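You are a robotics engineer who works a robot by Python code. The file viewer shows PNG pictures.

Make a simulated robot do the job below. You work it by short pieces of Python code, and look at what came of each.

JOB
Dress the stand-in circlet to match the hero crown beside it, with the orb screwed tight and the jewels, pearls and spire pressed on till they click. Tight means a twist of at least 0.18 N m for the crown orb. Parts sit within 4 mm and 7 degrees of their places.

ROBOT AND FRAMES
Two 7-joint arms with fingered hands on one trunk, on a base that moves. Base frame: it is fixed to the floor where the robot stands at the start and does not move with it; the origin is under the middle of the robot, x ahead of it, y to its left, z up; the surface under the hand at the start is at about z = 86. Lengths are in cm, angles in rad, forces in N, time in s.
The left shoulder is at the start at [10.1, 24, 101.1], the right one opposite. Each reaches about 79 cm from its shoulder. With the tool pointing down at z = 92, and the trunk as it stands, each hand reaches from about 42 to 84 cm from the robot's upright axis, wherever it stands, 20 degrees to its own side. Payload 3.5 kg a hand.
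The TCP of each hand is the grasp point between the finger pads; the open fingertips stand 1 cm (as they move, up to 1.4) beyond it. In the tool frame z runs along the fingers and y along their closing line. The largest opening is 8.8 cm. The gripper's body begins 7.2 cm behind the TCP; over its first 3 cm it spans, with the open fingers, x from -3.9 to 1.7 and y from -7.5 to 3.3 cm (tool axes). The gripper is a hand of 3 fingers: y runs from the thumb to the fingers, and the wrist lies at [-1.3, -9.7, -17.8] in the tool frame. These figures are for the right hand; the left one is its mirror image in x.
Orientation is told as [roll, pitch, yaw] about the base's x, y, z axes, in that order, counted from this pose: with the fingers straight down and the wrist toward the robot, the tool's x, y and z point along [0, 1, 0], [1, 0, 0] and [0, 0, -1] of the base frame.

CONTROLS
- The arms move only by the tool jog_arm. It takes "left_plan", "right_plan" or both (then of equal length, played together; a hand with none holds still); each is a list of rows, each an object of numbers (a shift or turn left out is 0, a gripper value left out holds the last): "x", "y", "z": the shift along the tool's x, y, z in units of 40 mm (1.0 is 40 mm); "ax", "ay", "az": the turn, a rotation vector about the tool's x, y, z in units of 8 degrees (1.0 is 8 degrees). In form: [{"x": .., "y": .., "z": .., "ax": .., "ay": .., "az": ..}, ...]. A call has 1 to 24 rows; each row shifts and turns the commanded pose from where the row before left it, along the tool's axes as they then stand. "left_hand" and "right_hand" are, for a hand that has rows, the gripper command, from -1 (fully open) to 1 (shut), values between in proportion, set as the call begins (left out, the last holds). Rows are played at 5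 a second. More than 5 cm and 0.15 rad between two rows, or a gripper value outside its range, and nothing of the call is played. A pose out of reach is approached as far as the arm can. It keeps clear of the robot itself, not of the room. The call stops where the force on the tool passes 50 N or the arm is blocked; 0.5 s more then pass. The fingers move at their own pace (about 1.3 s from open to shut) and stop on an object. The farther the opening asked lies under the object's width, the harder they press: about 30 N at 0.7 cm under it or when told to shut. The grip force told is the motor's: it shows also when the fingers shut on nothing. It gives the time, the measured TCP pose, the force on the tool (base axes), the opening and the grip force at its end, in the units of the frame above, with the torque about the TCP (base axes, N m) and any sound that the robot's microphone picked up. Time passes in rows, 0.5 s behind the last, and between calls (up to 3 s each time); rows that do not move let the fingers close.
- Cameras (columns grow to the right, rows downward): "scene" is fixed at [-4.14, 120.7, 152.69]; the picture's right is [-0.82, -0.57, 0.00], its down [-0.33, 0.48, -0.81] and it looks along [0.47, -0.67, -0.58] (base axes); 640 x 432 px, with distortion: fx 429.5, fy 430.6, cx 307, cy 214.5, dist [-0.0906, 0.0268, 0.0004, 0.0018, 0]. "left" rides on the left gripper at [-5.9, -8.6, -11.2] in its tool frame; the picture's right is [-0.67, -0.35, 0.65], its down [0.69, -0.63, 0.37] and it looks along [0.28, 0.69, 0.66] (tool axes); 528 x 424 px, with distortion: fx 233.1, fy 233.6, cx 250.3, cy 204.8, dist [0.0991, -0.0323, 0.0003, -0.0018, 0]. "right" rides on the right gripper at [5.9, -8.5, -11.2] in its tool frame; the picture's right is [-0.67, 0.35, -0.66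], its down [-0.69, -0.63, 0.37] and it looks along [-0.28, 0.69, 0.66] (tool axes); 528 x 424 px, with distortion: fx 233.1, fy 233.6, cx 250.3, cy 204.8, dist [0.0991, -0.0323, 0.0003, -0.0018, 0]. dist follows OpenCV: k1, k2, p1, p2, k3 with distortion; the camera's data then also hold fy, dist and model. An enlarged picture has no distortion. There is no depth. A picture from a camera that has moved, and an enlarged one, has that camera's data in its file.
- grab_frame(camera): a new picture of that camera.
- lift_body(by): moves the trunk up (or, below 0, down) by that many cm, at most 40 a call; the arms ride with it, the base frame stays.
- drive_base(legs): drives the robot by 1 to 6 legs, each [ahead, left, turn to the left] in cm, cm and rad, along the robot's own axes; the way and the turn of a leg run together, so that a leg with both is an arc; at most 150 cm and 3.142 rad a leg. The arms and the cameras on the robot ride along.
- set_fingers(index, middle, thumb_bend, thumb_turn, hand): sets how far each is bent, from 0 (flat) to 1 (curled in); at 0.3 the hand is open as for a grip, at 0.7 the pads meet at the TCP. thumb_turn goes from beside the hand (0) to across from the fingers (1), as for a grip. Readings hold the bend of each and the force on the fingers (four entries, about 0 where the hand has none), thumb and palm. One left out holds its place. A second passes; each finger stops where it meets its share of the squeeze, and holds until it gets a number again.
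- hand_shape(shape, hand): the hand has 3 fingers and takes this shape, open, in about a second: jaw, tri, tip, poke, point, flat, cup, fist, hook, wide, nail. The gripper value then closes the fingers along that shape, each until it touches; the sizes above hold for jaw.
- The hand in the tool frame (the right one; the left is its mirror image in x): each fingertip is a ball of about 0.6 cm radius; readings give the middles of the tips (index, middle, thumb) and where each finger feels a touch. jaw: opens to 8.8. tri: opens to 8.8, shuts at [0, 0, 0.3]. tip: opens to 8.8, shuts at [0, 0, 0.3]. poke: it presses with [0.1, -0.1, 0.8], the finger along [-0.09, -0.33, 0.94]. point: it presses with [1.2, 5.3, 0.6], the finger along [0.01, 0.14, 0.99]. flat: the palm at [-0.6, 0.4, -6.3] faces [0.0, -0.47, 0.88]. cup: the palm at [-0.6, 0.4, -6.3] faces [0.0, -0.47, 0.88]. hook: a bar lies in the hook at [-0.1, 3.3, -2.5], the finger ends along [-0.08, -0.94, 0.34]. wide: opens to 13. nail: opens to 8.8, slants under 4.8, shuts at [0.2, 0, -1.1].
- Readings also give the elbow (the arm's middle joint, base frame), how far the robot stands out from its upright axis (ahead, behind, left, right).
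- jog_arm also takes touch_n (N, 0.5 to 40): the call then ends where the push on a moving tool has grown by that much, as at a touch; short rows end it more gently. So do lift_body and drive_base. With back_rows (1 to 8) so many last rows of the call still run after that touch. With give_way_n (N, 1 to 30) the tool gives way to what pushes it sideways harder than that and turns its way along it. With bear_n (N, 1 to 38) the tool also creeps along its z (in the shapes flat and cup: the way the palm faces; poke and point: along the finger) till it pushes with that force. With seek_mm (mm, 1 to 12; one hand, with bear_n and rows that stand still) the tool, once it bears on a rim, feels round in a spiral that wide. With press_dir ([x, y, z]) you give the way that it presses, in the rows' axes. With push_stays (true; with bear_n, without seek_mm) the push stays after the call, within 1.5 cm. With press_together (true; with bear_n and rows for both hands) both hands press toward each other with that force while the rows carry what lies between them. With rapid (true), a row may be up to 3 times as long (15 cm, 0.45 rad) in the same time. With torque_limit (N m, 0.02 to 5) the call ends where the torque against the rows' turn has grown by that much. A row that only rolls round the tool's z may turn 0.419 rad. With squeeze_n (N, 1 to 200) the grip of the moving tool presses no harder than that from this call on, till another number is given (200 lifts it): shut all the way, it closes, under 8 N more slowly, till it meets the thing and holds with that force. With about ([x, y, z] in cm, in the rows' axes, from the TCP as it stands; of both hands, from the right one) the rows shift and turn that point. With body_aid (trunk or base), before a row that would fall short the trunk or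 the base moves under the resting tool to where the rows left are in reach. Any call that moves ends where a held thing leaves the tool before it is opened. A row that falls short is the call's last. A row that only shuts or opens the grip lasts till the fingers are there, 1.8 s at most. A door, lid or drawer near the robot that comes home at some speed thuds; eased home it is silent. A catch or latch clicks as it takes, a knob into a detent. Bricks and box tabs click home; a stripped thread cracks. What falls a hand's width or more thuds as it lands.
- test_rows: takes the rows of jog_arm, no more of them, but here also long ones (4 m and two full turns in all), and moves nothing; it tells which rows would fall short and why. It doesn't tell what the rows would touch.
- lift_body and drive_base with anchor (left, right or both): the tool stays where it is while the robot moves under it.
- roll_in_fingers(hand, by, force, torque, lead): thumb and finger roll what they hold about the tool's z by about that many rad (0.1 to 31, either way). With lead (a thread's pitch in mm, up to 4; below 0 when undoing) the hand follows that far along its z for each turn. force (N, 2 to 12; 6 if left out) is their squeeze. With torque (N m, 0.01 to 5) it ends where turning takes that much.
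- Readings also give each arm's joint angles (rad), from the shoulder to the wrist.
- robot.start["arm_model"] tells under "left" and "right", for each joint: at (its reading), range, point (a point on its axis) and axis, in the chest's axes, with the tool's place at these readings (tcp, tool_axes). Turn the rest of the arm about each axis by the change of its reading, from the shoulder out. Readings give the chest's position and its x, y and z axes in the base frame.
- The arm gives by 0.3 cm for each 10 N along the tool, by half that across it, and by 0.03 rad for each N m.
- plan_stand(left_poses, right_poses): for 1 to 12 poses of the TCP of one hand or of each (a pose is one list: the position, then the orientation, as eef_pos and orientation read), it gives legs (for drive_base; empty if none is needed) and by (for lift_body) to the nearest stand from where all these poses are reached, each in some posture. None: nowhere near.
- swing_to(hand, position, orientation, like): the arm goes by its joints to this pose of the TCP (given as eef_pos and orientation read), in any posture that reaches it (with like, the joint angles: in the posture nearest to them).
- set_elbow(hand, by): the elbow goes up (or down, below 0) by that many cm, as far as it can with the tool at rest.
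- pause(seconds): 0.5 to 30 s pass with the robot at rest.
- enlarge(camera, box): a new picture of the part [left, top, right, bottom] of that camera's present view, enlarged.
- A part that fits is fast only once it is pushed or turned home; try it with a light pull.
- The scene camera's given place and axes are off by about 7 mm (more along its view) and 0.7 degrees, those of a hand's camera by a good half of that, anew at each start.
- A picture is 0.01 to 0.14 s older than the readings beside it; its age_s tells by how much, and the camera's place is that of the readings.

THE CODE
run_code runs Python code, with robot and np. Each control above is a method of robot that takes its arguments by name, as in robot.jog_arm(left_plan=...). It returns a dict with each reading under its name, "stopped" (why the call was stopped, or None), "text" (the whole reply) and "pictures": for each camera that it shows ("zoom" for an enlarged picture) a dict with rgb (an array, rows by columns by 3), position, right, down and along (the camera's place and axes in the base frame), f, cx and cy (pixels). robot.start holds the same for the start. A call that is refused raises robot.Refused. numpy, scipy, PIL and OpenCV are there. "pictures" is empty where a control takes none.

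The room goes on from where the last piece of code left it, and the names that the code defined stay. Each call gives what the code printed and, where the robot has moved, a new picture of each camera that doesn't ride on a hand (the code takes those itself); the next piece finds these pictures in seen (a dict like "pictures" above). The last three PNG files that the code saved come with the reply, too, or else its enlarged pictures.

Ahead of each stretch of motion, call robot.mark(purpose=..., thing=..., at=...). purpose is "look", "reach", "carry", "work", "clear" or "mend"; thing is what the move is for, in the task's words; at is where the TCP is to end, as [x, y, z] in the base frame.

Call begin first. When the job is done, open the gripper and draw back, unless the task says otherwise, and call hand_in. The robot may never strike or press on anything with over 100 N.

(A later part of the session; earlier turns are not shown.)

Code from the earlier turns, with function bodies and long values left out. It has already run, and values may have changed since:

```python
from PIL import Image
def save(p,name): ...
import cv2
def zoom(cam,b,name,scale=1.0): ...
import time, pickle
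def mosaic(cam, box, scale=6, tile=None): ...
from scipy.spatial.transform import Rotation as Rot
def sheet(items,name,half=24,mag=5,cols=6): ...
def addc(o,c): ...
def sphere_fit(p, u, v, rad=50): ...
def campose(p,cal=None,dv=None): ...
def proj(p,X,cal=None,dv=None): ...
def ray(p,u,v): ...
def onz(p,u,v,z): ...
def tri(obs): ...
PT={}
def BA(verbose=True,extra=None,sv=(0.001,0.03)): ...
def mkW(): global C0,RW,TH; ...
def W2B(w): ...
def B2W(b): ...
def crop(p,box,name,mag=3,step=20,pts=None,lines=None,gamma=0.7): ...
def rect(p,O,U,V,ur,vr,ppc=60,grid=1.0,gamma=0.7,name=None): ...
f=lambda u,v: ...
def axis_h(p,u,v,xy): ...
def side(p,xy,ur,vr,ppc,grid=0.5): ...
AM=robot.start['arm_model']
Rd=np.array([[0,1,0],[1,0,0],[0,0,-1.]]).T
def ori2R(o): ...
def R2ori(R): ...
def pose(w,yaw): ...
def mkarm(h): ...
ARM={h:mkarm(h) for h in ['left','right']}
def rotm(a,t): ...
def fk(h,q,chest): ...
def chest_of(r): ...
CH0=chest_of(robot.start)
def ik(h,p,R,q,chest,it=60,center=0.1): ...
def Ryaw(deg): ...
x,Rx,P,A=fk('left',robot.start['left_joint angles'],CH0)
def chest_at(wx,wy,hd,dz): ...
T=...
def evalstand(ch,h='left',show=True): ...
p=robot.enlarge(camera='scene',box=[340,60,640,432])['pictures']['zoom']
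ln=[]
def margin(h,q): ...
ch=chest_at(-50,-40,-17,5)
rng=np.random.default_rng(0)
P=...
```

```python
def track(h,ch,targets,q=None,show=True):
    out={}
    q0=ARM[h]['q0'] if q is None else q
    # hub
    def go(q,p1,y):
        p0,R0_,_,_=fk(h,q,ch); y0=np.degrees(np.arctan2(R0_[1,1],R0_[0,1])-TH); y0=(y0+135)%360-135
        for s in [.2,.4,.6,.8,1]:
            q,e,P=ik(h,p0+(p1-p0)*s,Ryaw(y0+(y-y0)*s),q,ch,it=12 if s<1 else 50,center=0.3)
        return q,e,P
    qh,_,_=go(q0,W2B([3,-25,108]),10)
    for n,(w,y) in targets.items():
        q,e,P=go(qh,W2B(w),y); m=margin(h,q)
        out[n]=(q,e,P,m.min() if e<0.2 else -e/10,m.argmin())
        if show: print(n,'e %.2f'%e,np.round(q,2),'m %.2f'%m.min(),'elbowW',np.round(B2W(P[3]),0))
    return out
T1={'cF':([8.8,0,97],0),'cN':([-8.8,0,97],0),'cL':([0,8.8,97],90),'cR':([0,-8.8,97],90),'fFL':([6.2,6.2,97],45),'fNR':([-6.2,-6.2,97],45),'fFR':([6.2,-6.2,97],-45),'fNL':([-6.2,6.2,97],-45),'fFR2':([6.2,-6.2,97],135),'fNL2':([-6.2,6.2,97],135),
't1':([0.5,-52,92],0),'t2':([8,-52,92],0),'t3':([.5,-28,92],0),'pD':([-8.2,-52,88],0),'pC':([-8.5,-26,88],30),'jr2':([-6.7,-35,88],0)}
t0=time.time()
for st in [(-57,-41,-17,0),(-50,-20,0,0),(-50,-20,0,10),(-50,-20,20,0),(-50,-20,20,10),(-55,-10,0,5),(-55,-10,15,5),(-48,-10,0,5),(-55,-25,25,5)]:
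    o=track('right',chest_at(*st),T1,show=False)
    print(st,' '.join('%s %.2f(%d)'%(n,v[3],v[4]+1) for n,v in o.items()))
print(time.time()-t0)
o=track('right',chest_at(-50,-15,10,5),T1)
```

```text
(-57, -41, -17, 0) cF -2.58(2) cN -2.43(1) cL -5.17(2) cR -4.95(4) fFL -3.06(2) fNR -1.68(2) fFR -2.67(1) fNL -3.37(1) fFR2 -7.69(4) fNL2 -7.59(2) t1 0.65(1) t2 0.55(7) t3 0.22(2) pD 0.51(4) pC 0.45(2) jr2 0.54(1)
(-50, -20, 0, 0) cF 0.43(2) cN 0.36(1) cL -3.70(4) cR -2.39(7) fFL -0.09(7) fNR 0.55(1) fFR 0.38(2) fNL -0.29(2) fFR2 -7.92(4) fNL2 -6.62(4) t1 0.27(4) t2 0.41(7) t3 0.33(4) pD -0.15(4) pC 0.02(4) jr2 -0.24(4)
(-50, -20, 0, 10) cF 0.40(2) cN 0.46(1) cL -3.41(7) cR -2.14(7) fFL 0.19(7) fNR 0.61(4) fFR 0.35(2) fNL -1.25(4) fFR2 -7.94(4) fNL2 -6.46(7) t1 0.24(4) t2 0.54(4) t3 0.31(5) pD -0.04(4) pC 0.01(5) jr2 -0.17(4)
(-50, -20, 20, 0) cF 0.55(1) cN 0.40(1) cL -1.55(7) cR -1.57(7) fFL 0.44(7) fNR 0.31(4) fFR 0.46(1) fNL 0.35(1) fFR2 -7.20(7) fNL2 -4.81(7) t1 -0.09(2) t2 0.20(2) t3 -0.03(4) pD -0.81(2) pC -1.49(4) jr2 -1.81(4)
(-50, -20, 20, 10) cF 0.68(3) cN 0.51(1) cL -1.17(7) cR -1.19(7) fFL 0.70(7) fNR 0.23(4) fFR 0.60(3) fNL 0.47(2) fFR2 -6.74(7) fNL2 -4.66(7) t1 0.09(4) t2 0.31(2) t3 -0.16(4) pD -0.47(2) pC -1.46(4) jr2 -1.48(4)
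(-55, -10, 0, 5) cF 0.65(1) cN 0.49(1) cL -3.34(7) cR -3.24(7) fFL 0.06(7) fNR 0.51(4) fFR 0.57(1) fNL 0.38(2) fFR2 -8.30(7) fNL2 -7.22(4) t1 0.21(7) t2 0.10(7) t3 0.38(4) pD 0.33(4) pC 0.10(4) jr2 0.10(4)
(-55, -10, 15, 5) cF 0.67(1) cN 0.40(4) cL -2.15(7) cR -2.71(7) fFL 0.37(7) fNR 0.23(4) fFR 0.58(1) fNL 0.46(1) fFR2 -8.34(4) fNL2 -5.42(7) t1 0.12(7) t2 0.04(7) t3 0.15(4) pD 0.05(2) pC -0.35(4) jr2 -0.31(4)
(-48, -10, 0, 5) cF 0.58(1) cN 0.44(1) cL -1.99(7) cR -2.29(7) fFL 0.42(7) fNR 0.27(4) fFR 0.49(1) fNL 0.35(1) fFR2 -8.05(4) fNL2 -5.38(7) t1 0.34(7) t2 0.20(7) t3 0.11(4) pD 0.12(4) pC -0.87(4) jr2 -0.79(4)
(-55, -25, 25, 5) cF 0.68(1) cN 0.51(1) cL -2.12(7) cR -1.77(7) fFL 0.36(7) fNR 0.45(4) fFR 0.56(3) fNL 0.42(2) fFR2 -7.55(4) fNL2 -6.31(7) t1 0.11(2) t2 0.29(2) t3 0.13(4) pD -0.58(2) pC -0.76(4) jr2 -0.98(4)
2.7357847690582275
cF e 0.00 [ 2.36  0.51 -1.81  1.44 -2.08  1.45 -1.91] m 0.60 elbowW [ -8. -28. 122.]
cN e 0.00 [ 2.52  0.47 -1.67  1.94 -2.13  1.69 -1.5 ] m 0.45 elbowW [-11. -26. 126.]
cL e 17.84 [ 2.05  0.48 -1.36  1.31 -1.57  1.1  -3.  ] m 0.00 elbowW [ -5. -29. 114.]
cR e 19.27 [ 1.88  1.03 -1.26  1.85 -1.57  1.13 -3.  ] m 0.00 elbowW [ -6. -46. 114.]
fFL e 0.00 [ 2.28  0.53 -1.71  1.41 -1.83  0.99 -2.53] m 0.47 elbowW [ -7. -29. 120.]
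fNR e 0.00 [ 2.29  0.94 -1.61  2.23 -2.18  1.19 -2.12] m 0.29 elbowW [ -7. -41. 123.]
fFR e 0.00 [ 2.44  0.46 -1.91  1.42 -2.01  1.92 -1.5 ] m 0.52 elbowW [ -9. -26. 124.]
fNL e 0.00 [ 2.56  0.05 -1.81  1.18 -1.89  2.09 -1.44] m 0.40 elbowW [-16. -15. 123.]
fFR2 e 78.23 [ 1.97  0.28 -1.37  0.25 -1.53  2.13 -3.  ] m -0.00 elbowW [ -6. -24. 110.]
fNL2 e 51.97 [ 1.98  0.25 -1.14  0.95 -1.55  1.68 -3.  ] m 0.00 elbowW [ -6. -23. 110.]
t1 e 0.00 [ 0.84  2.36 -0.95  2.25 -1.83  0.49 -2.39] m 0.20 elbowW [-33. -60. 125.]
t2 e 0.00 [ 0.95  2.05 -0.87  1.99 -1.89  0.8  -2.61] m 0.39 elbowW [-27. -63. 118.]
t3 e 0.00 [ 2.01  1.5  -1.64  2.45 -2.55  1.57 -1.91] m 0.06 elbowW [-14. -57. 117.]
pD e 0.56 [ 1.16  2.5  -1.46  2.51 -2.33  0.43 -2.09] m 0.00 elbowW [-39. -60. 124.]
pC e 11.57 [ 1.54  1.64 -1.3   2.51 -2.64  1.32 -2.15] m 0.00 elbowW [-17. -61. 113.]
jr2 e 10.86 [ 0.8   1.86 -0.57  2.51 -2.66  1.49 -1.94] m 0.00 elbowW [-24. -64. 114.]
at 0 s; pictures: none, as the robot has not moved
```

```python
def ik(h,p,R,q,chest,it=60,center=0.3):
    a=ARM[h]; q=np.array(q,float); lo,hi=a['lim'].T
    for _ in range(it):
        x,Rx,P,A=fk(h,q,chest)
        e=np.r_[p-x,30*Rot.from_matrix(R@Rx.T).as_rotvec()]
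        J=np.vstack([np.cross(A,x-P).T,30*A.T])
        # soft barrier
        ml,mh=q-lo,hi-q; k=0.25
        g=np.exp(-ml/k)-np.exp(-mh/k); Hs=(np.exp(-ml/k)+np.exp(-mh/k))/k
        g[3]=0;Hs[3]=0
        w=center*3
        Hh=J.T@J+np.diag(w*Hs+0.3); b=J.T@e+w*g
        dq=np.linalg.solve(Hh,b)
        act=((q<=lo+1e-6)&(dq<0))|((q>=hi-1e-6)&(dq>0))
        if act.any():
            dq=np.linalg.solve(Hh+np.diag(act*1e7),b*(~act))
        s=np.abs(dq).max()
        if s>0.25: dq*=0.25/s
        q=np.clip(q+dq,lo,hi)
        if s<2e-3: break
    x,Rx,P,A=fk(h,q,chest)
    return q,np.linalg.norm(np.r_[p-x,30*Rot.from_matrix(R@Rx.T).as_rotvec()]),P
T1={'cF':([8.8,0,97],0),'cN':([-8.8,0,97],0),'cL+':([0,8.8,97],90),'cR+':([0,-8.8,97],90),'cL-':([0,8.8,97],-90),'cR-':([0,-8.8,97],-90),'fFL':([6.2,6.2,97],45),'fNR':([-6.2,-6.2,97],45),'fFR':([6.2,-6.2,97],-45),'fNL':([-6.2,6.2,97],-45),'fFR2':([6.2,-6.2,97],135),'fNL2':([-6.2,6.2,97],135),'ar+':([0,0,103],90),'ar-':([0,0,103],-90),
't1':([0.5,-52,92],0),'t2':([8,-52,92],0),'t3':([.5,-28,92],0),'pD':([-8.2,-52,88],0),'pC':([-8.5,-26,88],0),'jr2':([-6.7,-35,88],0)}
def track(h,ch,targets,q=None,show=True,hub=([3,-15,108],0)):
    out={}
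    q0=ARM[h]['q0'] if q is None else q
    def go(q,p1,y):
        p0,R0_,_,_=fk(h,q,ch); y0=np.degrees(np.arctan2(R0_[1,1],R0_[0,1])-TH); y0=(y0+180)%360-180
        for s in [.2,.4,.6,.8,1]:
            q,e,P=ik(h,p0+(p1-p0)*s,Ryaw(y0+(y-y0)*s),q,ch,it=8 if s<1 else 40)
        return q,e,P
    qh,_,_=go(q0,W2B(hub[0]),hub[1])
    for n,(w,y) in targets.items():
        q,e,P=go(qh,W2B(w),y); m=margin(h,q)
        out[n]=(q,e,P,m.min() if e<0.3 else -e/10,m.argmin())
        if show: print(n,'e %.2f'%e,np.round(q,2),'m %.2f'%m.min(),'elbowW',np.round(B2W(P[3]),0))
    return out
def score(o):
    m={n:v[3] for n,v in o.items()}
    return min([m[n] for n in ['cF','cN','fFL','fNR','t1','t2','t3']]+[max(m['cL+'],m['cL-']),max(m['cR+'],m['cR-']),max(m['fFR'],m['fFR2']),max(m['fNL'],m['fNL2'])])
fam={'R1':('right',np.array([2.3,.7,-1.7,1.8,-2.0,1.5,-1.9])),'R2':('right',np.array([2.3,.7,-1.7,1.8,2.0,-1.6,2.3])),'L1':('left',np.array([2.3,.7,-1.7,1.8,2.0,-1.5,1.9])),'L2':('left',np.array([2.3,.7,-1.7,1.8,-2.0,1.6,-2.3]))}
t0=time.time(); RES=[]
for fn,(h,q) in fam.items():
    rr=[]
    for wx in [-60,-52]:
        for hd in ([-15,0,15,30] if h=='right' else [-45,-30,-15,0]):
            for wy in ([-35,-25,-15,-5] if h=='right' else [-45,-35,-25,-15]):
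                o=track(h,chest_at(wx,wy,hd,5),T1,q=q,show=False); rr.append((score(o),(wx,wy,hd),o))
    rr.sort(key=lambda x:-x[0]); print(fn,time.time()-t0)
    for sc,st,o in rr[:3]: print('  %.2f'%sc,st,' '.join('%s %.2f(%d)'%(n,v[3],v[4]+1) for n,v in o.items()))
```

```text
R1 8.002661228179932
  -0.19 (-60, -15, 30) cF 0.61(5) cN 0.41(4) cL+ -1.85(7) cR+ -2.46(7) cL- -0.19(4) cR- 0.50(6) fFL 0.33(7) fNR 0.24(4) fFR 0.60(5) fNL 0.60(1) fFR2 -6.26(7) fNL2 -4.70(7) ar+ -2.41(7) ar- 0.31(6) t1 0.06(2) t2 0.02(7) t3 0.20(4) pD -0.21(2) pC -0.24(2) jr2 -0.10(4)
  -0.28 (-52, -5, 0) cF 0.69(1) cN 0.43(4) cL+ -2.42(7) cR+ -2.97(7) cL- -0.28(4) cR- 0.55(1) fFL 0.26(7) fNR 0.30(4) fFR 0.61(1) fNL 0.49(1) fFR2 -6.26(7) fNL2 -5.17(7) ar+ -2.77(7) ar- 0.37(6) t1 0.03(7) t2 -0.05(7) t3 0.25(4) pD 0.26(7) pC -0.29(3) jr2 0.05(4)
  -0.34 (-60, -5, 15) cF 0.68(5) cN 0.38(4) cL+ -2.64(7) cR+ -2.89(7) cL- -0.03(4) cR- 0.56(3) fFL 0.14(7) fNR 0.32(4) fFR 0.62(5) fNL 0.58(1) fFR2 -6.28(7) fNL2 -5.39(7) ar+ -1.77(7) ar- 0.39(6) t1 -0.34(7) t2 -0.31(7) t3 0.37(4) pD -0.14(7) pC 0.05(4) jr2 0.17(4)
R2 16.76362419128418
  0.41 (-60, -5, 0) cF 0.76(4) cN 0.67(4) cL+ 0.56(4) cR+ 0.67(5) cL- -1.43(4) cR- -0.23(5) fFL 0.68(4) fNR 0.61(4) fFR 0.52(7) fNL 0.24(7) fFR2 -0.61(4) fNL2 0.41(5) ar+ 0.70(5) ar- -1.36(4) t1 0.98(4) t2 0.90(4) t3 0.60(4) pD 0.60(2) pC 0.22(4) jr2 0.35(4)
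  0.36 (-60, -15, 15) cF 0.86(4) cN 0.52(7) cL+ 0.69(4) cR+ 0.74(5) cL- -1.89(4) cR- -0.60(7) fFL 0.80(4) fNR 0.52(4) fFR 0.36(7) fNL 0.15(7) fFR2 -0.17(4) fNL2 0.51(5) ar+ 0.77(5) ar- -1.83(4) t1 0.46(2) t2 0.77(2) t3 0.37(4) pD 0.25(2) pC 0.04(4) jr2 0.09(4)
  0.31 (-52, -15, 0) cF 0.59(2) cN 0.48(7) cL+ 0.48(2) cR+ 0.78(5) cL- -2.07(4) cR- -1.03(5) fFL 0.57(2) fNR 0.54(4) fFR 0.32(7) fNL 0.11(7) fFR2 -0.14(4) fNL2 0.35(2) ar+ 0.73(2) ar- -1.74(4) t1 0.42(4) t2 0.72(4) t3 0.31(4) pD 0.10(4) pC 0.01(4) jr2 0.00(4)
L1 24.183768033981323
  0.16 (-60, -35, -15) cF 0.95(4) cN 0.16(2) cL+ 0.20(7) cR+ -0.41(3) cL- -0.51(5) cR- 0.20(5) fFL 0.83(2) fNR 0.22(4) fFR 0.78(5) fNL 0.27(2) fFR2 -1.84(3) fNL2 -2.67(7) ar+ 0.00(7) ar- -0.31(5) t1 0.83(7) t2 0.84(4) t3 0.43(4) pD 0.46(7) pC 0.07(4) jr2 0.29(4)
  0.16 (-60, -45, 0) cF 0.88(4) cN 0.53(2) cL+ 0.57(7) cR+ 0.15(7) cL- -0.65(4) cR- 0.16(5) fFL 0.97(4) fNR 0.47(4) fFR 0.80(4) fNL 0.53(5) fFR2 -0.79(4) fNL2 -0.82(3) ar+ 0.34(7) ar- -0.33(4) t1 0.85(2) t2 0.72(2) t3 0.61(4) pD 0.66(7) pC 0.23(4) jr2 0.38(4)
  0.08 (-52, -45, 0) cF 0.97(4) cN 0.26(2) cL+ 0.41(7) cR+ 0.00(7) cL- -0.39(5) cR- 0.08(5) fFL 0.90(4) fNR 0.19(4) fFR 0.69(5) fNL 0.14(5) fFR2 -1.14(3) fNL2 -2.08(3) ar+ 0.13(7) ar- -0.72(5) t1 0.70(7) t2 0.86(2) t3 0.27(4) pD 0.34(7) pC -0.11(4) jr2 0.09(4)
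L2 32.96168375015259
  0.09 (-60, -35, -15) cF 0.09(7) cN 0.14(2) cL+ 0.22(5) cR+ 0.46(5) cL- -5.60(7) cR- -2.65(7) fFL 0.47(5) fNR 0.27(4) fFR -1.05(3) fNL -2.78(7) fFR2 0.35(6) fNL2 0.20(6) ar+ 0.24(5) ar- -5.11(7) t1 0.65(5) t2 0.73(5) t3 0.42(4) pD 0.57(5) pC 0.06(4) jr2 0.29(4)
  0.08 (-52, -35, 0) cF 0.29(7) cN 0.08(4) cL+ 0.36(5) cR+ 0.60(1) cL- -6.96(7) cR- -5.40(7) fFL 0.45(5) fNR 0.10(4) fFR -1.03(7) fNL -2.23(7) fFR2 0.41(6) fNL2 0.36(6) ar+ 0.46(1) ar- -6.23(7) t1 0.59(2) t2 0.52(2) t3 0.39(4) pD 0.54(2) pC 0.05(4) jr2 0.32(4)
  -0.08 (-52, -45, 0) cF -0.08(7) cN -0.05(7) cL+ 0.32(5) cR+ 0.46(5) cL- -5.45(1) cR- -6.33(7) fFL 0.55(5) fNR 0.19(4) fFR -3.40(7) fNL -3.52(7) fFR2 0.42(3) fNL2 0.37(6) ar+ 0.31(5) ar- -3.72(7) t1 0.59(5) t2 0.66(5) t3 0.27(4) pD 0.49(4) pC -0.41(4) jr2 0.09(4)
at 0 s; pictures: none, as the robot has not moved
```

```python
qR2=fam['R2'][1]
T1={'cF':([8.8,0,97],0),'cN':([-8.8,0,97],0),'cL+':([0,8.8,97],90),'cR+':([0,-8.8,97],90),'fFL':([6.2,6.2,97],45),'fNR':([-6.2,-6.2,97],45),'fFR':([6.2,-6.2,97],-45),'fNL':([-6.2,6.2,97],-45),'fNL2':([-6.2,6.2,97],135),
't1':([0.5,-52,92],0),'t2':([8,-52,92],0),'t3':([.5,-28,92],0),'pD':([-8.2,-52,88],0),'pC':([-8.5,-26,88],30),'pB':([4.9,-30.3,88],0)}
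for st in [(-60,-5,0,0),(-60,-10,5,0),(-60,-12,10,0),(-58,-10,5,0),(-62,-10,8,0),(-60,-10,5,8),(-57,-12,0,0)]:
    o=track('right',chest_at(*st),T1,q=qR2,show=False)
    print(st,' '.join('%s %.2f(%d)'%(n,v[3],v[4]+1) for n,v in o.items()))
o=track('right',chest_at(-60,-10,5,0),T1,q=qR2)
T2={'cap':([33.3,-4.5,96],15),'capC':([0,0,112],15),'pA':([31.3,-24.4,87],0),'spire':([38.3,-32,87],0),'orb':([28.9,-42.5,87.5],0),'aw':([19,-40,98],0),'aw2':([0,0,103],0),'ar+':([0,0,103],90),'jr1':([18.3,-27.6,88],0),'jg2':([15.3,-53.4,88],0),'jr2':([-6.7,-34.8,88],-70),'jg1':([-4,-28.8,88],90),'jN':([-4.5,0,104],45)}
for st in [(-45,-10,0,0),(-47,-10,15,0),(-48,-10,25,0),(-48,-15,30,0),(-48,-5,30,0),(-48,-10,40,0),(-48,-20,40,0)]:
    o=track('right',chest_at(*st),T2,q=qR2,show=False,hub=([15,-15,110],10))
    print(st,' '.join('%s %.2f(%d)'%(n,v[3],v[4]+1) for n,v in o.items()))
```

```text
(-60, -5, 0, 0) cF 0.69(4) cN 0.72(4) cL+ 0.46(4) cR+ 0.58(5) fFL 0.60(4) fNR 0.66(4) fFR 0.56(7) fNL 0.26(7) fNL2 0.33(5) t1 1.01(4) t2 0.87(4) t3 0.62(4) pD 0.55(2) pC 0.32(4) pB 0.81(4)
(-60, -10, 5, 0) cF 0.65(4) cN 0.67(7) cL+ 0.42(4) cR+ 0.63(5) fFL 0.57(4) fNR 0.65(4) fFR 0.50(7) fNL 0.22(7) fNL2 0.28(4) t1 0.83(4) t2 1.10(4) t3 0.54(4) pD 0.44(2) pC 0.23(4) pB 0.71(4)
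(-60, -12, 10, 0) cF 0.75(4) cN 0.62(7) cL+ 0.56(4) cR+ 0.63(5) fFL 0.69(4) fNR 0.60(4) fFR 0.44(7) fNL 0.19(7) fNL2 0.41(5) t1 0.56(2) t2 1.06(4) t3 0.46(4) pD 0.30(2) pC 0.17(4) pB 0.63(4)
(-58, -10, 5, 0) cF 0.80(4) cN 0.61(7) cL+ 0.61(4) cR+ 0.62(5) fFL 0.73(4) fNR 0.58(4) fFR 0.43(7) fNL 0.19(7) fNL2 0.37(5) t1 0.64(2) t2 1.07(4) t3 0.45(4) pD 0.37(2) pC 0.16(4) pB 0.62(4)
(-62, -10, 8, 0) cF 0.63(4) cN 0.70(7) cL+ 0.38(4) cR+ 0.63(5) fFL 0.54(4) fNR 0.67(4) fFR 0.53(7) fNL 0.24(7) fNL2 0.22(4) t1 0.84(2) t2 1.03(4) t3 0.57(4) pD 0.41(2) pC 0.27(4) pB 0.75(4)
(-60, -10, 5, 8) cF 0.75(4) cN 0.60(7) cL+ 0.55(4) cR+ 0.76(5) fFL 0.68(4) fNR 0.58(4) fFR 0.45(7) fNL 0.21(7) fNL2 0.44(4) t1 0.80(4) t2 1.13(4) t3 0.51(4) pD 0.45(4) pC 0.24(4) pB 0.72(4)
(-57, -12, 0, 0) cF 0.55(4) cN 0.65(7) cL+ 0.26(4) cR+ 0.67(5) fFL 0.46(4) fNR 0.69(4) fFR 0.49(7) fNL 0.21(7) fNL2 -0.08(4) t1 0.71(4) t2 1.03(4) t3 0.51(4) pD 0.33(4) pC 0.19(4) pB 0.67(4)
cF e 0.00 [ 2.04  0.37 -1.14  0.9   1.59 -1.76  1.59] m 0.65 elbowW [-17. -24. 109.]
cN e 0.01 [ 2.25  0.61 -1.4   1.73  1.96 -1.92  2.33] m 0.67 elbowW [-18. -30. 116.]
cL+ e 0.01 [ 1.96  0.18 -0.7   0.67  2.02 -1.7  -0.1 ] m 0.42 elbowW [-18. -21. 106.]
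cR+ e 0.00 [ 1.65  0.66 -0.59  1.3   2.23 -1.92  0.09] m 0.63 elbowW [-16. -37. 101.]
fFL e 0.00 [ 1.99  0.31 -0.97  0.82  1.7  -1.47  0.66] m 0.57 elbowW [-17. -23. 107.]
fNR e 0.00 [ 1.8   0.86 -0.94  1.86  1.82 -1.64  1.2 ] m 0.65 elbowW [-17. -41. 106.]
fFR e 0.01 [ 2.27  0.38 -1.65  0.9   2.17 -2.11  2.5 ] m 0.50 elbowW [-18. -24. 114.]
fNL e 0.03 [ 2.51  0.09 -1.81  0.9   2.56 -2.14  2.78] m 0.22 elbowW [-25. -14. 117.]
fNL2 e 0.02 [ 1.98  0.08 -0.47  0.53  2.42 -2.37 -0.42] m 0.28 elbowW [-19. -18. 106.]
t1 e 0.01 [ 0.65  1.58 -0.05  1.68  1.79 -1.47  0.82] m 0.83 elbowW [-36. -61. 102.]
t2 e 0.00 [ 1.1   1.37 -0.35  1.35  1.69 -1.55  0.7 ] m 1.10 elbowW [-28. -57. 100.]
t3 e 0.00 [ 1.61  1.34 -1.02  1.98  1.66 -1.67  1.64] m 0.54 elbowW [-24. -53. 106.]
pD e 0.01 [ 1.44  2.13 -1.33  2.07  1.73 -0.81  0.77] m 0.44 elbowW [-45. -60. 113.]
pC e 0.00 [ 1.18  1.44 -0.66  2.28  1.65 -1.42  1.16] m 0.23 elbowW [-29. -58. 102.]
pB e 0.00 [ 1.45  1.27 -0.94  1.81  1.53 -1.56  1.46] m 0.71 elbowW [-24. -53. 102.]
(-45, -10, 0, 0) cap -0.41(4) capC 0.54(1) pA 0.72(4) spire -0.23(4) orb 0.87(4) aw 0.89(4) aw2 0.53(1) ar+ 0.64(5) jr1 0.73(4) jg2 0.88(4) jr2 -0.72(1) jg1 0.29(4) jN 0.59(4)
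(-47, -10, 15, 0) cap 0.30(4) capC 0.52(5) pA 1.02(4) spire 0.38(4) orb 1.03(4) aw 0.80(4) aw2 0.50(1) ar+ 0.58(5) jr1 0.57(4) jg2 0.47(2) jr2 -1.26(1) jg1 0.16(4) jN 0.39(4)
(-48, -10, 25, 0) cap 0.68(4) capC 0.44(5) pA 1.11(4) spire 0.59(4) orb 0.87(2) aw 0.43(2) aw2 0.42(4) ar+ 0.52(5) jr1 0.49(4) jg2 0.25(2) jr2 -0.74(4) jg1 0.11(2) jN 0.26(4)
(-48, -15, 30, 0) cap 0.69(4) capC 0.44(5) pA 1.05(4) spire 0.74(4) orb 0.63(2) aw 0.35(2) aw2 0.40(7) ar+ 0.56(4) jr1 0.43(4) jg2 0.13(2) jr2 -2.25(1) jg1 0.04(4) jN 0.31(4)
(-48, -5, 30, 0) cap 0.92(4) capC 0.33(5) pA 1.01(2) spire 0.57(4) orb 0.58(2) aw 0.24(2) aw2 0.21(4) ar+ 0.37(5) jr1 0.39(2) jg2 0.15(2) jr2 -1.00(4) jg1 -0.38(2) jN 0.10(4)
(-48, -10, 40, 0) cap 1.04(4) capC 0.25(5) pA 0.61(2) spire 0.78(4) orb 0.36(2) aw 0.02(2) aw2 0.19(4) ar+ 0.36(4) jr1 0.19(2) jg2 -0.04(2) jr2 -1.00(2) jg1 -1.28(5) jN 0.07(4)
(-48, -20, 40, 0) cap 0.82(4) capC 0.40(1) pA 0.93(2) spire 0.90(4) orb 0.42(2) aw 0.15(2) aw2 0.32(7) ar+ 0.52(4) jr1 0.33(4) jg2 -0.14(2) jr2 -1.02(2) jg1 -0.25(2) jN 0.30(4)
at 0 s; pictures: none, as the robot has not moved
```

```python
a=zoom('scene',[335,60,405,120],'a.png',1.5)
b=zoom('right',[235,165,330,235],'b.png',1.5)
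c=zoom('right',[175,285,270,370],'c.png',1.5)
```

```text
at 0 s; pictures: a.png, b.png, c.png
```

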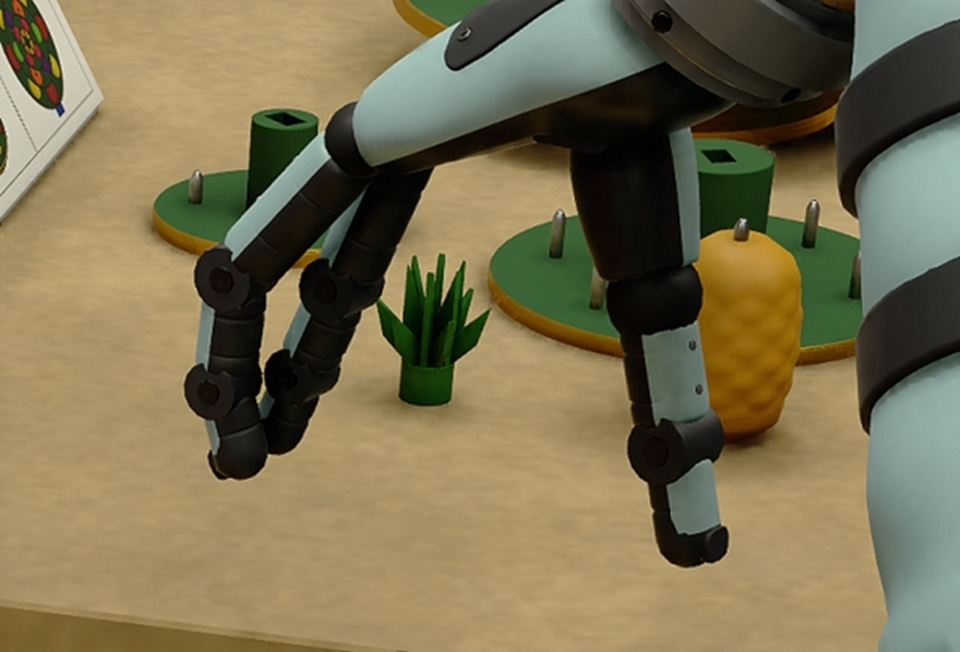

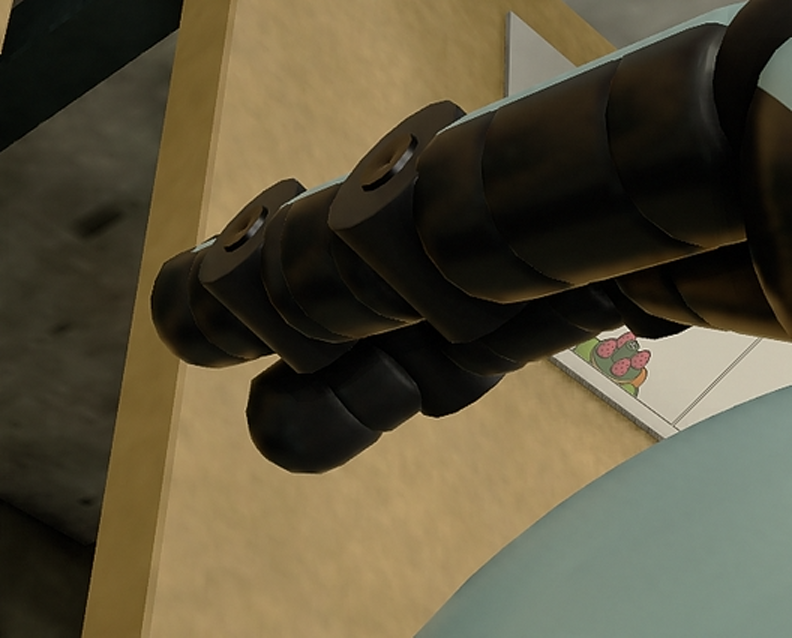

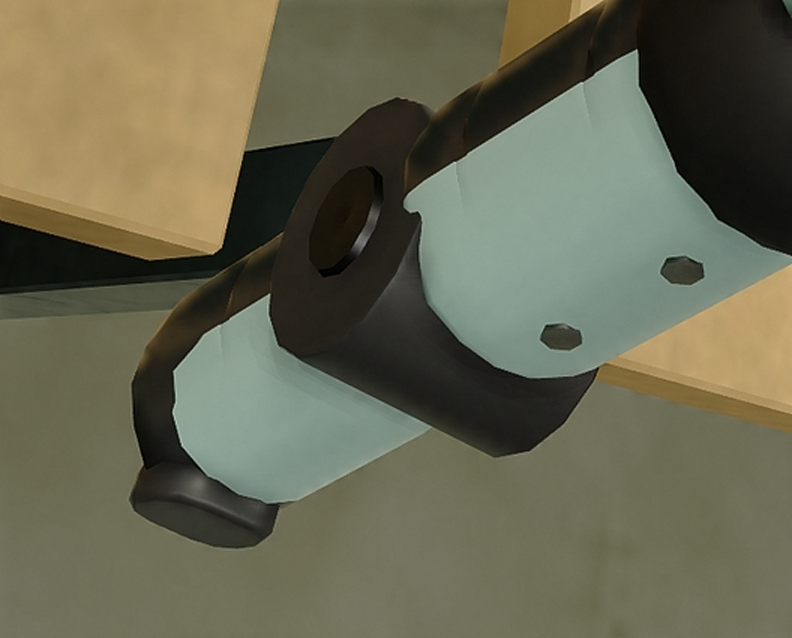

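```python
LAST={'r':robot.start}
def show(r,h='right'):
    LAST['r']=r
    p=np.array(r[h+'_eef_pos']); R=ori2R(r[h+'_orientation'])
    yaw=np.degrees(np.arctan2(R[1,1],R[0,1])-TH); tilt=np.degrees((RW.T@R[:,2])[:2])
    print('t',r['t'],'stop',r['stopped'],'W',np.round(B2W(p),2),'yaw %.2f'%yaw,'tilt',np.round(tilt,2),'F(W)',np.round(RW.T@np.array(r[h+'_ft_force']),1),'T',r[h+'_wrist_torque'],'open',r[h+'_opening'],'grip',r[h+'_gripper_force'])
    print('   q',r[h+'_joint angles'],'elbowW',np.round(B2W(r[h+'_elbow']),0),'tips',r[h+'_fingertips'],'ff',r[h+'_finger forces'])
    known=set(robot.start.keys())
    ex_={k:v for k,v in r.items() if k not in known}
    if ex_: print('   extra',ex_)
    return r
def leg_to(wx,wy,hd):
    x,y,h=LAST['r']['robot x, y, heading']; g=W2B([wx,wy,0]); dh=TH+np.radians(hd)-h
    d=np.array([[np.cos(h),np.sin(h)],[-np.sin(h),np.cos(h)]])@(g[:2]-[x,y])
    V=np.eye(2) if abs(dh)<1e-6 else np.array([[np.sin(dh),-(1-np.cos(dh))],[1-np.cos(dh),np.sin(dh)]])/dh
    v=np.linalg.solve(V,d); return [float(v[0]),float(v[1]),float(dh)]
lg=leg_to(-59,-9,6); print(lg)
robot.mark(purpose='reach',thing='stand at the bench, for the crosses and the circlet',at=[float(x) for x in W2B([-18.7,-3.9,119.7])])
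r=show(robot.drive_base(legs=[lg]))
print(r['text'])
x,y,h=r['robot x, y, heading']; print(B2W([x,y,0]),np.degrees(h-TH))
for c in ['left','right']:
    p=robot.grab_frame(camera=c)['pictures'][c]
    Image.fromarray(cv2.resize(p['rgb'],None,fx=2,fy=2,interpolation=cv2.INTER_CUBIC)).save(c+'.png')
```

```text
[-5.178367871293351, 31.976276379619854, 0.4069478946409849]
t 2.8 stop None W [-18.86  -4.18 119.74] yaw 5.54 tilt [-0.15 -0.19] F(W) [-0.2 -0.4 -0.4] T [0.0, 0.02, 0.01] open 8.75 grip 0.0
   q [2.882, 0.859, -1.461, 1.641, -1.881, 2.058, -2.436] elbowW [-30. -34. 131.] tips [[0.53, 4.84, 0.19], [-0.91, 4.96, 0.33], [0.06, -4.9, 0.16]] ff [0.1, 0.0, 0.0, 0.0, 0.0, 0.0]
t: 2.8
left_eef_pos: [7.15, 79.5, 118.09]
left_orientation: [-0.001, 0.001, 0.401]
left_ft_force: [-0.4, -1.4, 1.1]
left_wrist_torque: [0.0, -0.01, 0.02]
left_opening: 8.77
left_gripper_force: 0.1
left_shape: jaw
left_bend: [0.3, 0.3, 0.3, 0.97]
left_finger forces: [0.1, 0.1, 0.0, 0.0, 0.0, 0.0]
left_fingertips: [[-0.51, 4.97, 0.16], [0.91, 4.99, 0.32], [0.01, -5.09, 0.11]]
left_joint angles: [0.059, 1.906, 1.356, 1.778, 2.871, -2.527, 1.587]
left_elbow: [-18.44, 83.3, 112.76]
right_eef_pos: [25.38, 46.65, 119.74]
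right_orientation: [-0.003, 0.003, 0.401]
right_ft_force: [-0.1, -0.4, -0.4]
right_wrist_torque: [0.0, 0.02, 0.01]
right_opening: 8.75
right_gripper_force: 0.0
right_shape: jaw
right_bend: [0.3, 0.3, 0.3, 0.97]
right_finger forces: [0.1, 0.0, 0.0, 0.0, 0.0, 0.0]
right_fingertips: [[0.53, 4.84, 0.19], [-0.91, 4.96, 0.33], [0.06, -4.9, 0.16]]
right_joint angles: [2.882, 0.859, -1.461, 1.641, -1.881, 2.058, -2.436]
right_elbow: [23.95, 14.67, 130.62]
trunk travel left (down, up): [-11.1, 34.4]
robot x, y, heading: [-11.49, 30.31, 0.402]
stands out: [46.9, 25.9, 58.2, 33.4]
chest position: [-5.54, 32.73, 102.09]
chest axes: [[0.8763, 0.3705, -0.3079], [-0.3897, 0.9209, -0.0012], [0.2831, 0.121, 0.9514]]
[-58.93125971  -8.72685441   0.        ] 5.601914960570006
at 3 s; pictures: scene, left.png, right.png
```

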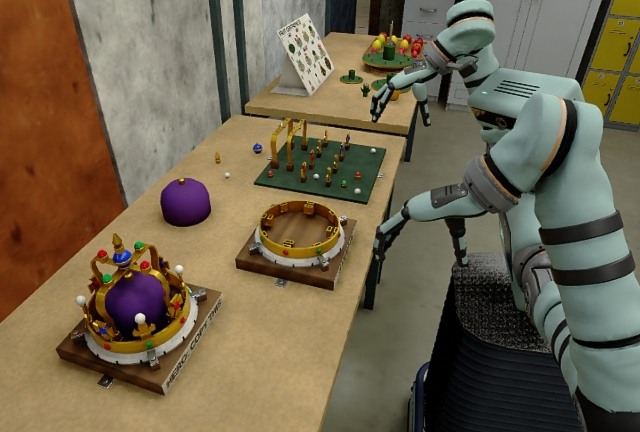

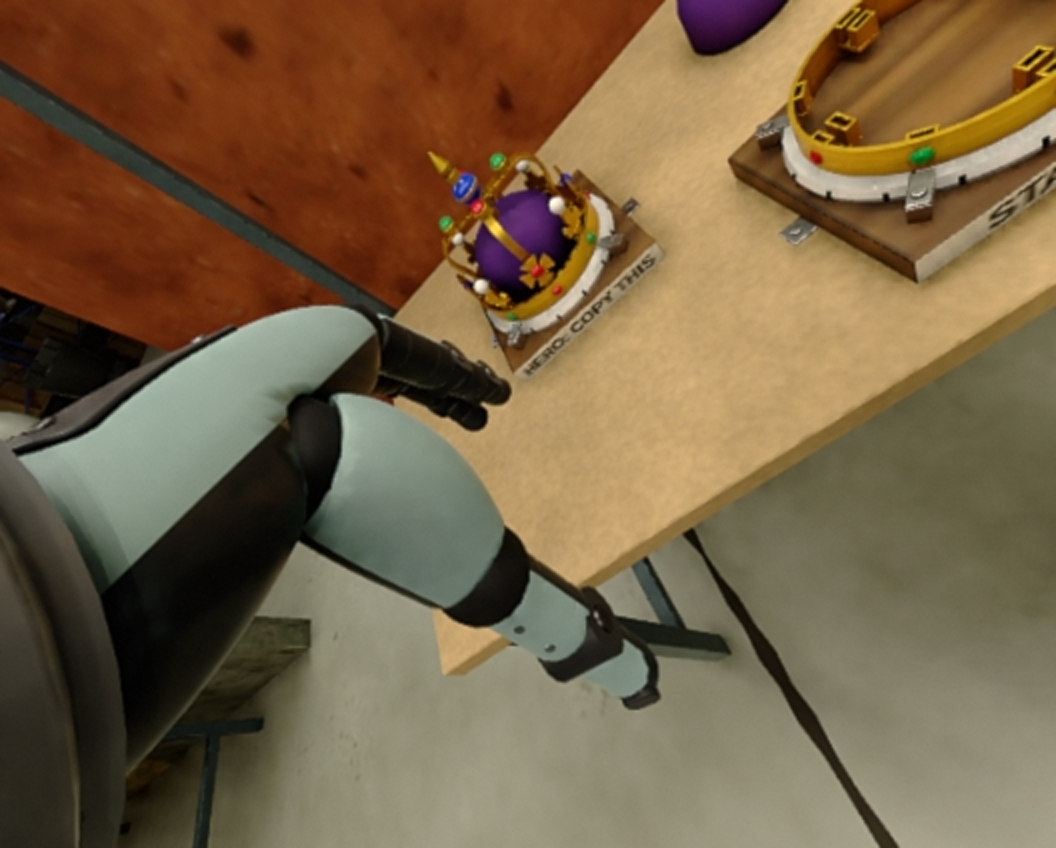

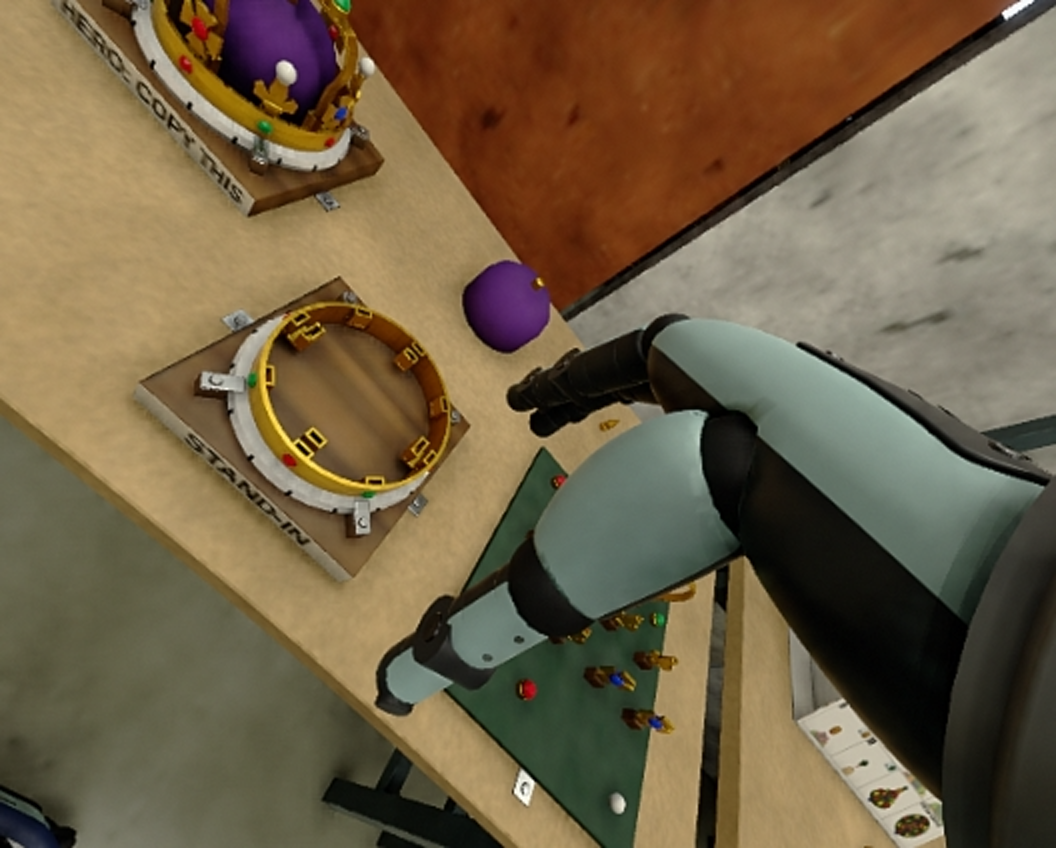

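```python
R1,_=mosaic('right',[60,120,340,424],scale=5)
L1,_=mosaic('left',[200,0,528,200],scale=5)
def inside(p,uv,m=10):
    h,w=p['rgb'].shape[:2]; return m<uv[0]<w-m and m<uv[1]<h-m and p['rgb'][int(uv[1]),int(uv[0])].sum()>0
def predict(p,names): 
    return {n:tuple(proj(p,PT[n])) for n in names if inside(p,proj(p,PT[n]))}
pR1=predict(R1,['sb_fl','sb_fr','sb_nl','sb_nr','sbolt_l','sbolt_r','bolt1','pD','jr1','jr2','jg2','spire','f4','aN_im','aN_om','aN_op','aN_ip','aF_im','aF_ip','aL_ip','aL_im','aL_om','aR_ip','aR_im'])
pL1=predict(L1,['sb_fl','sb_nl','sbolt_l','aN_im','aN_om','aN_op','aN_ip','aF_im','aF_ip','aF_op','aL_ip','aL_im','aL_om','aL_op'])
sheet([(n,R1,*uv) for n,uv in pR1.items()],'a.png')
sheet([(n,L1,*uv) for n,uv in pL1.items()],'b.png')
crop(L1,[0,250,700,900],'c.png',mag=2,step=50)
```

```text
at 3 s; pictures: a.png, b.png, c.png
```

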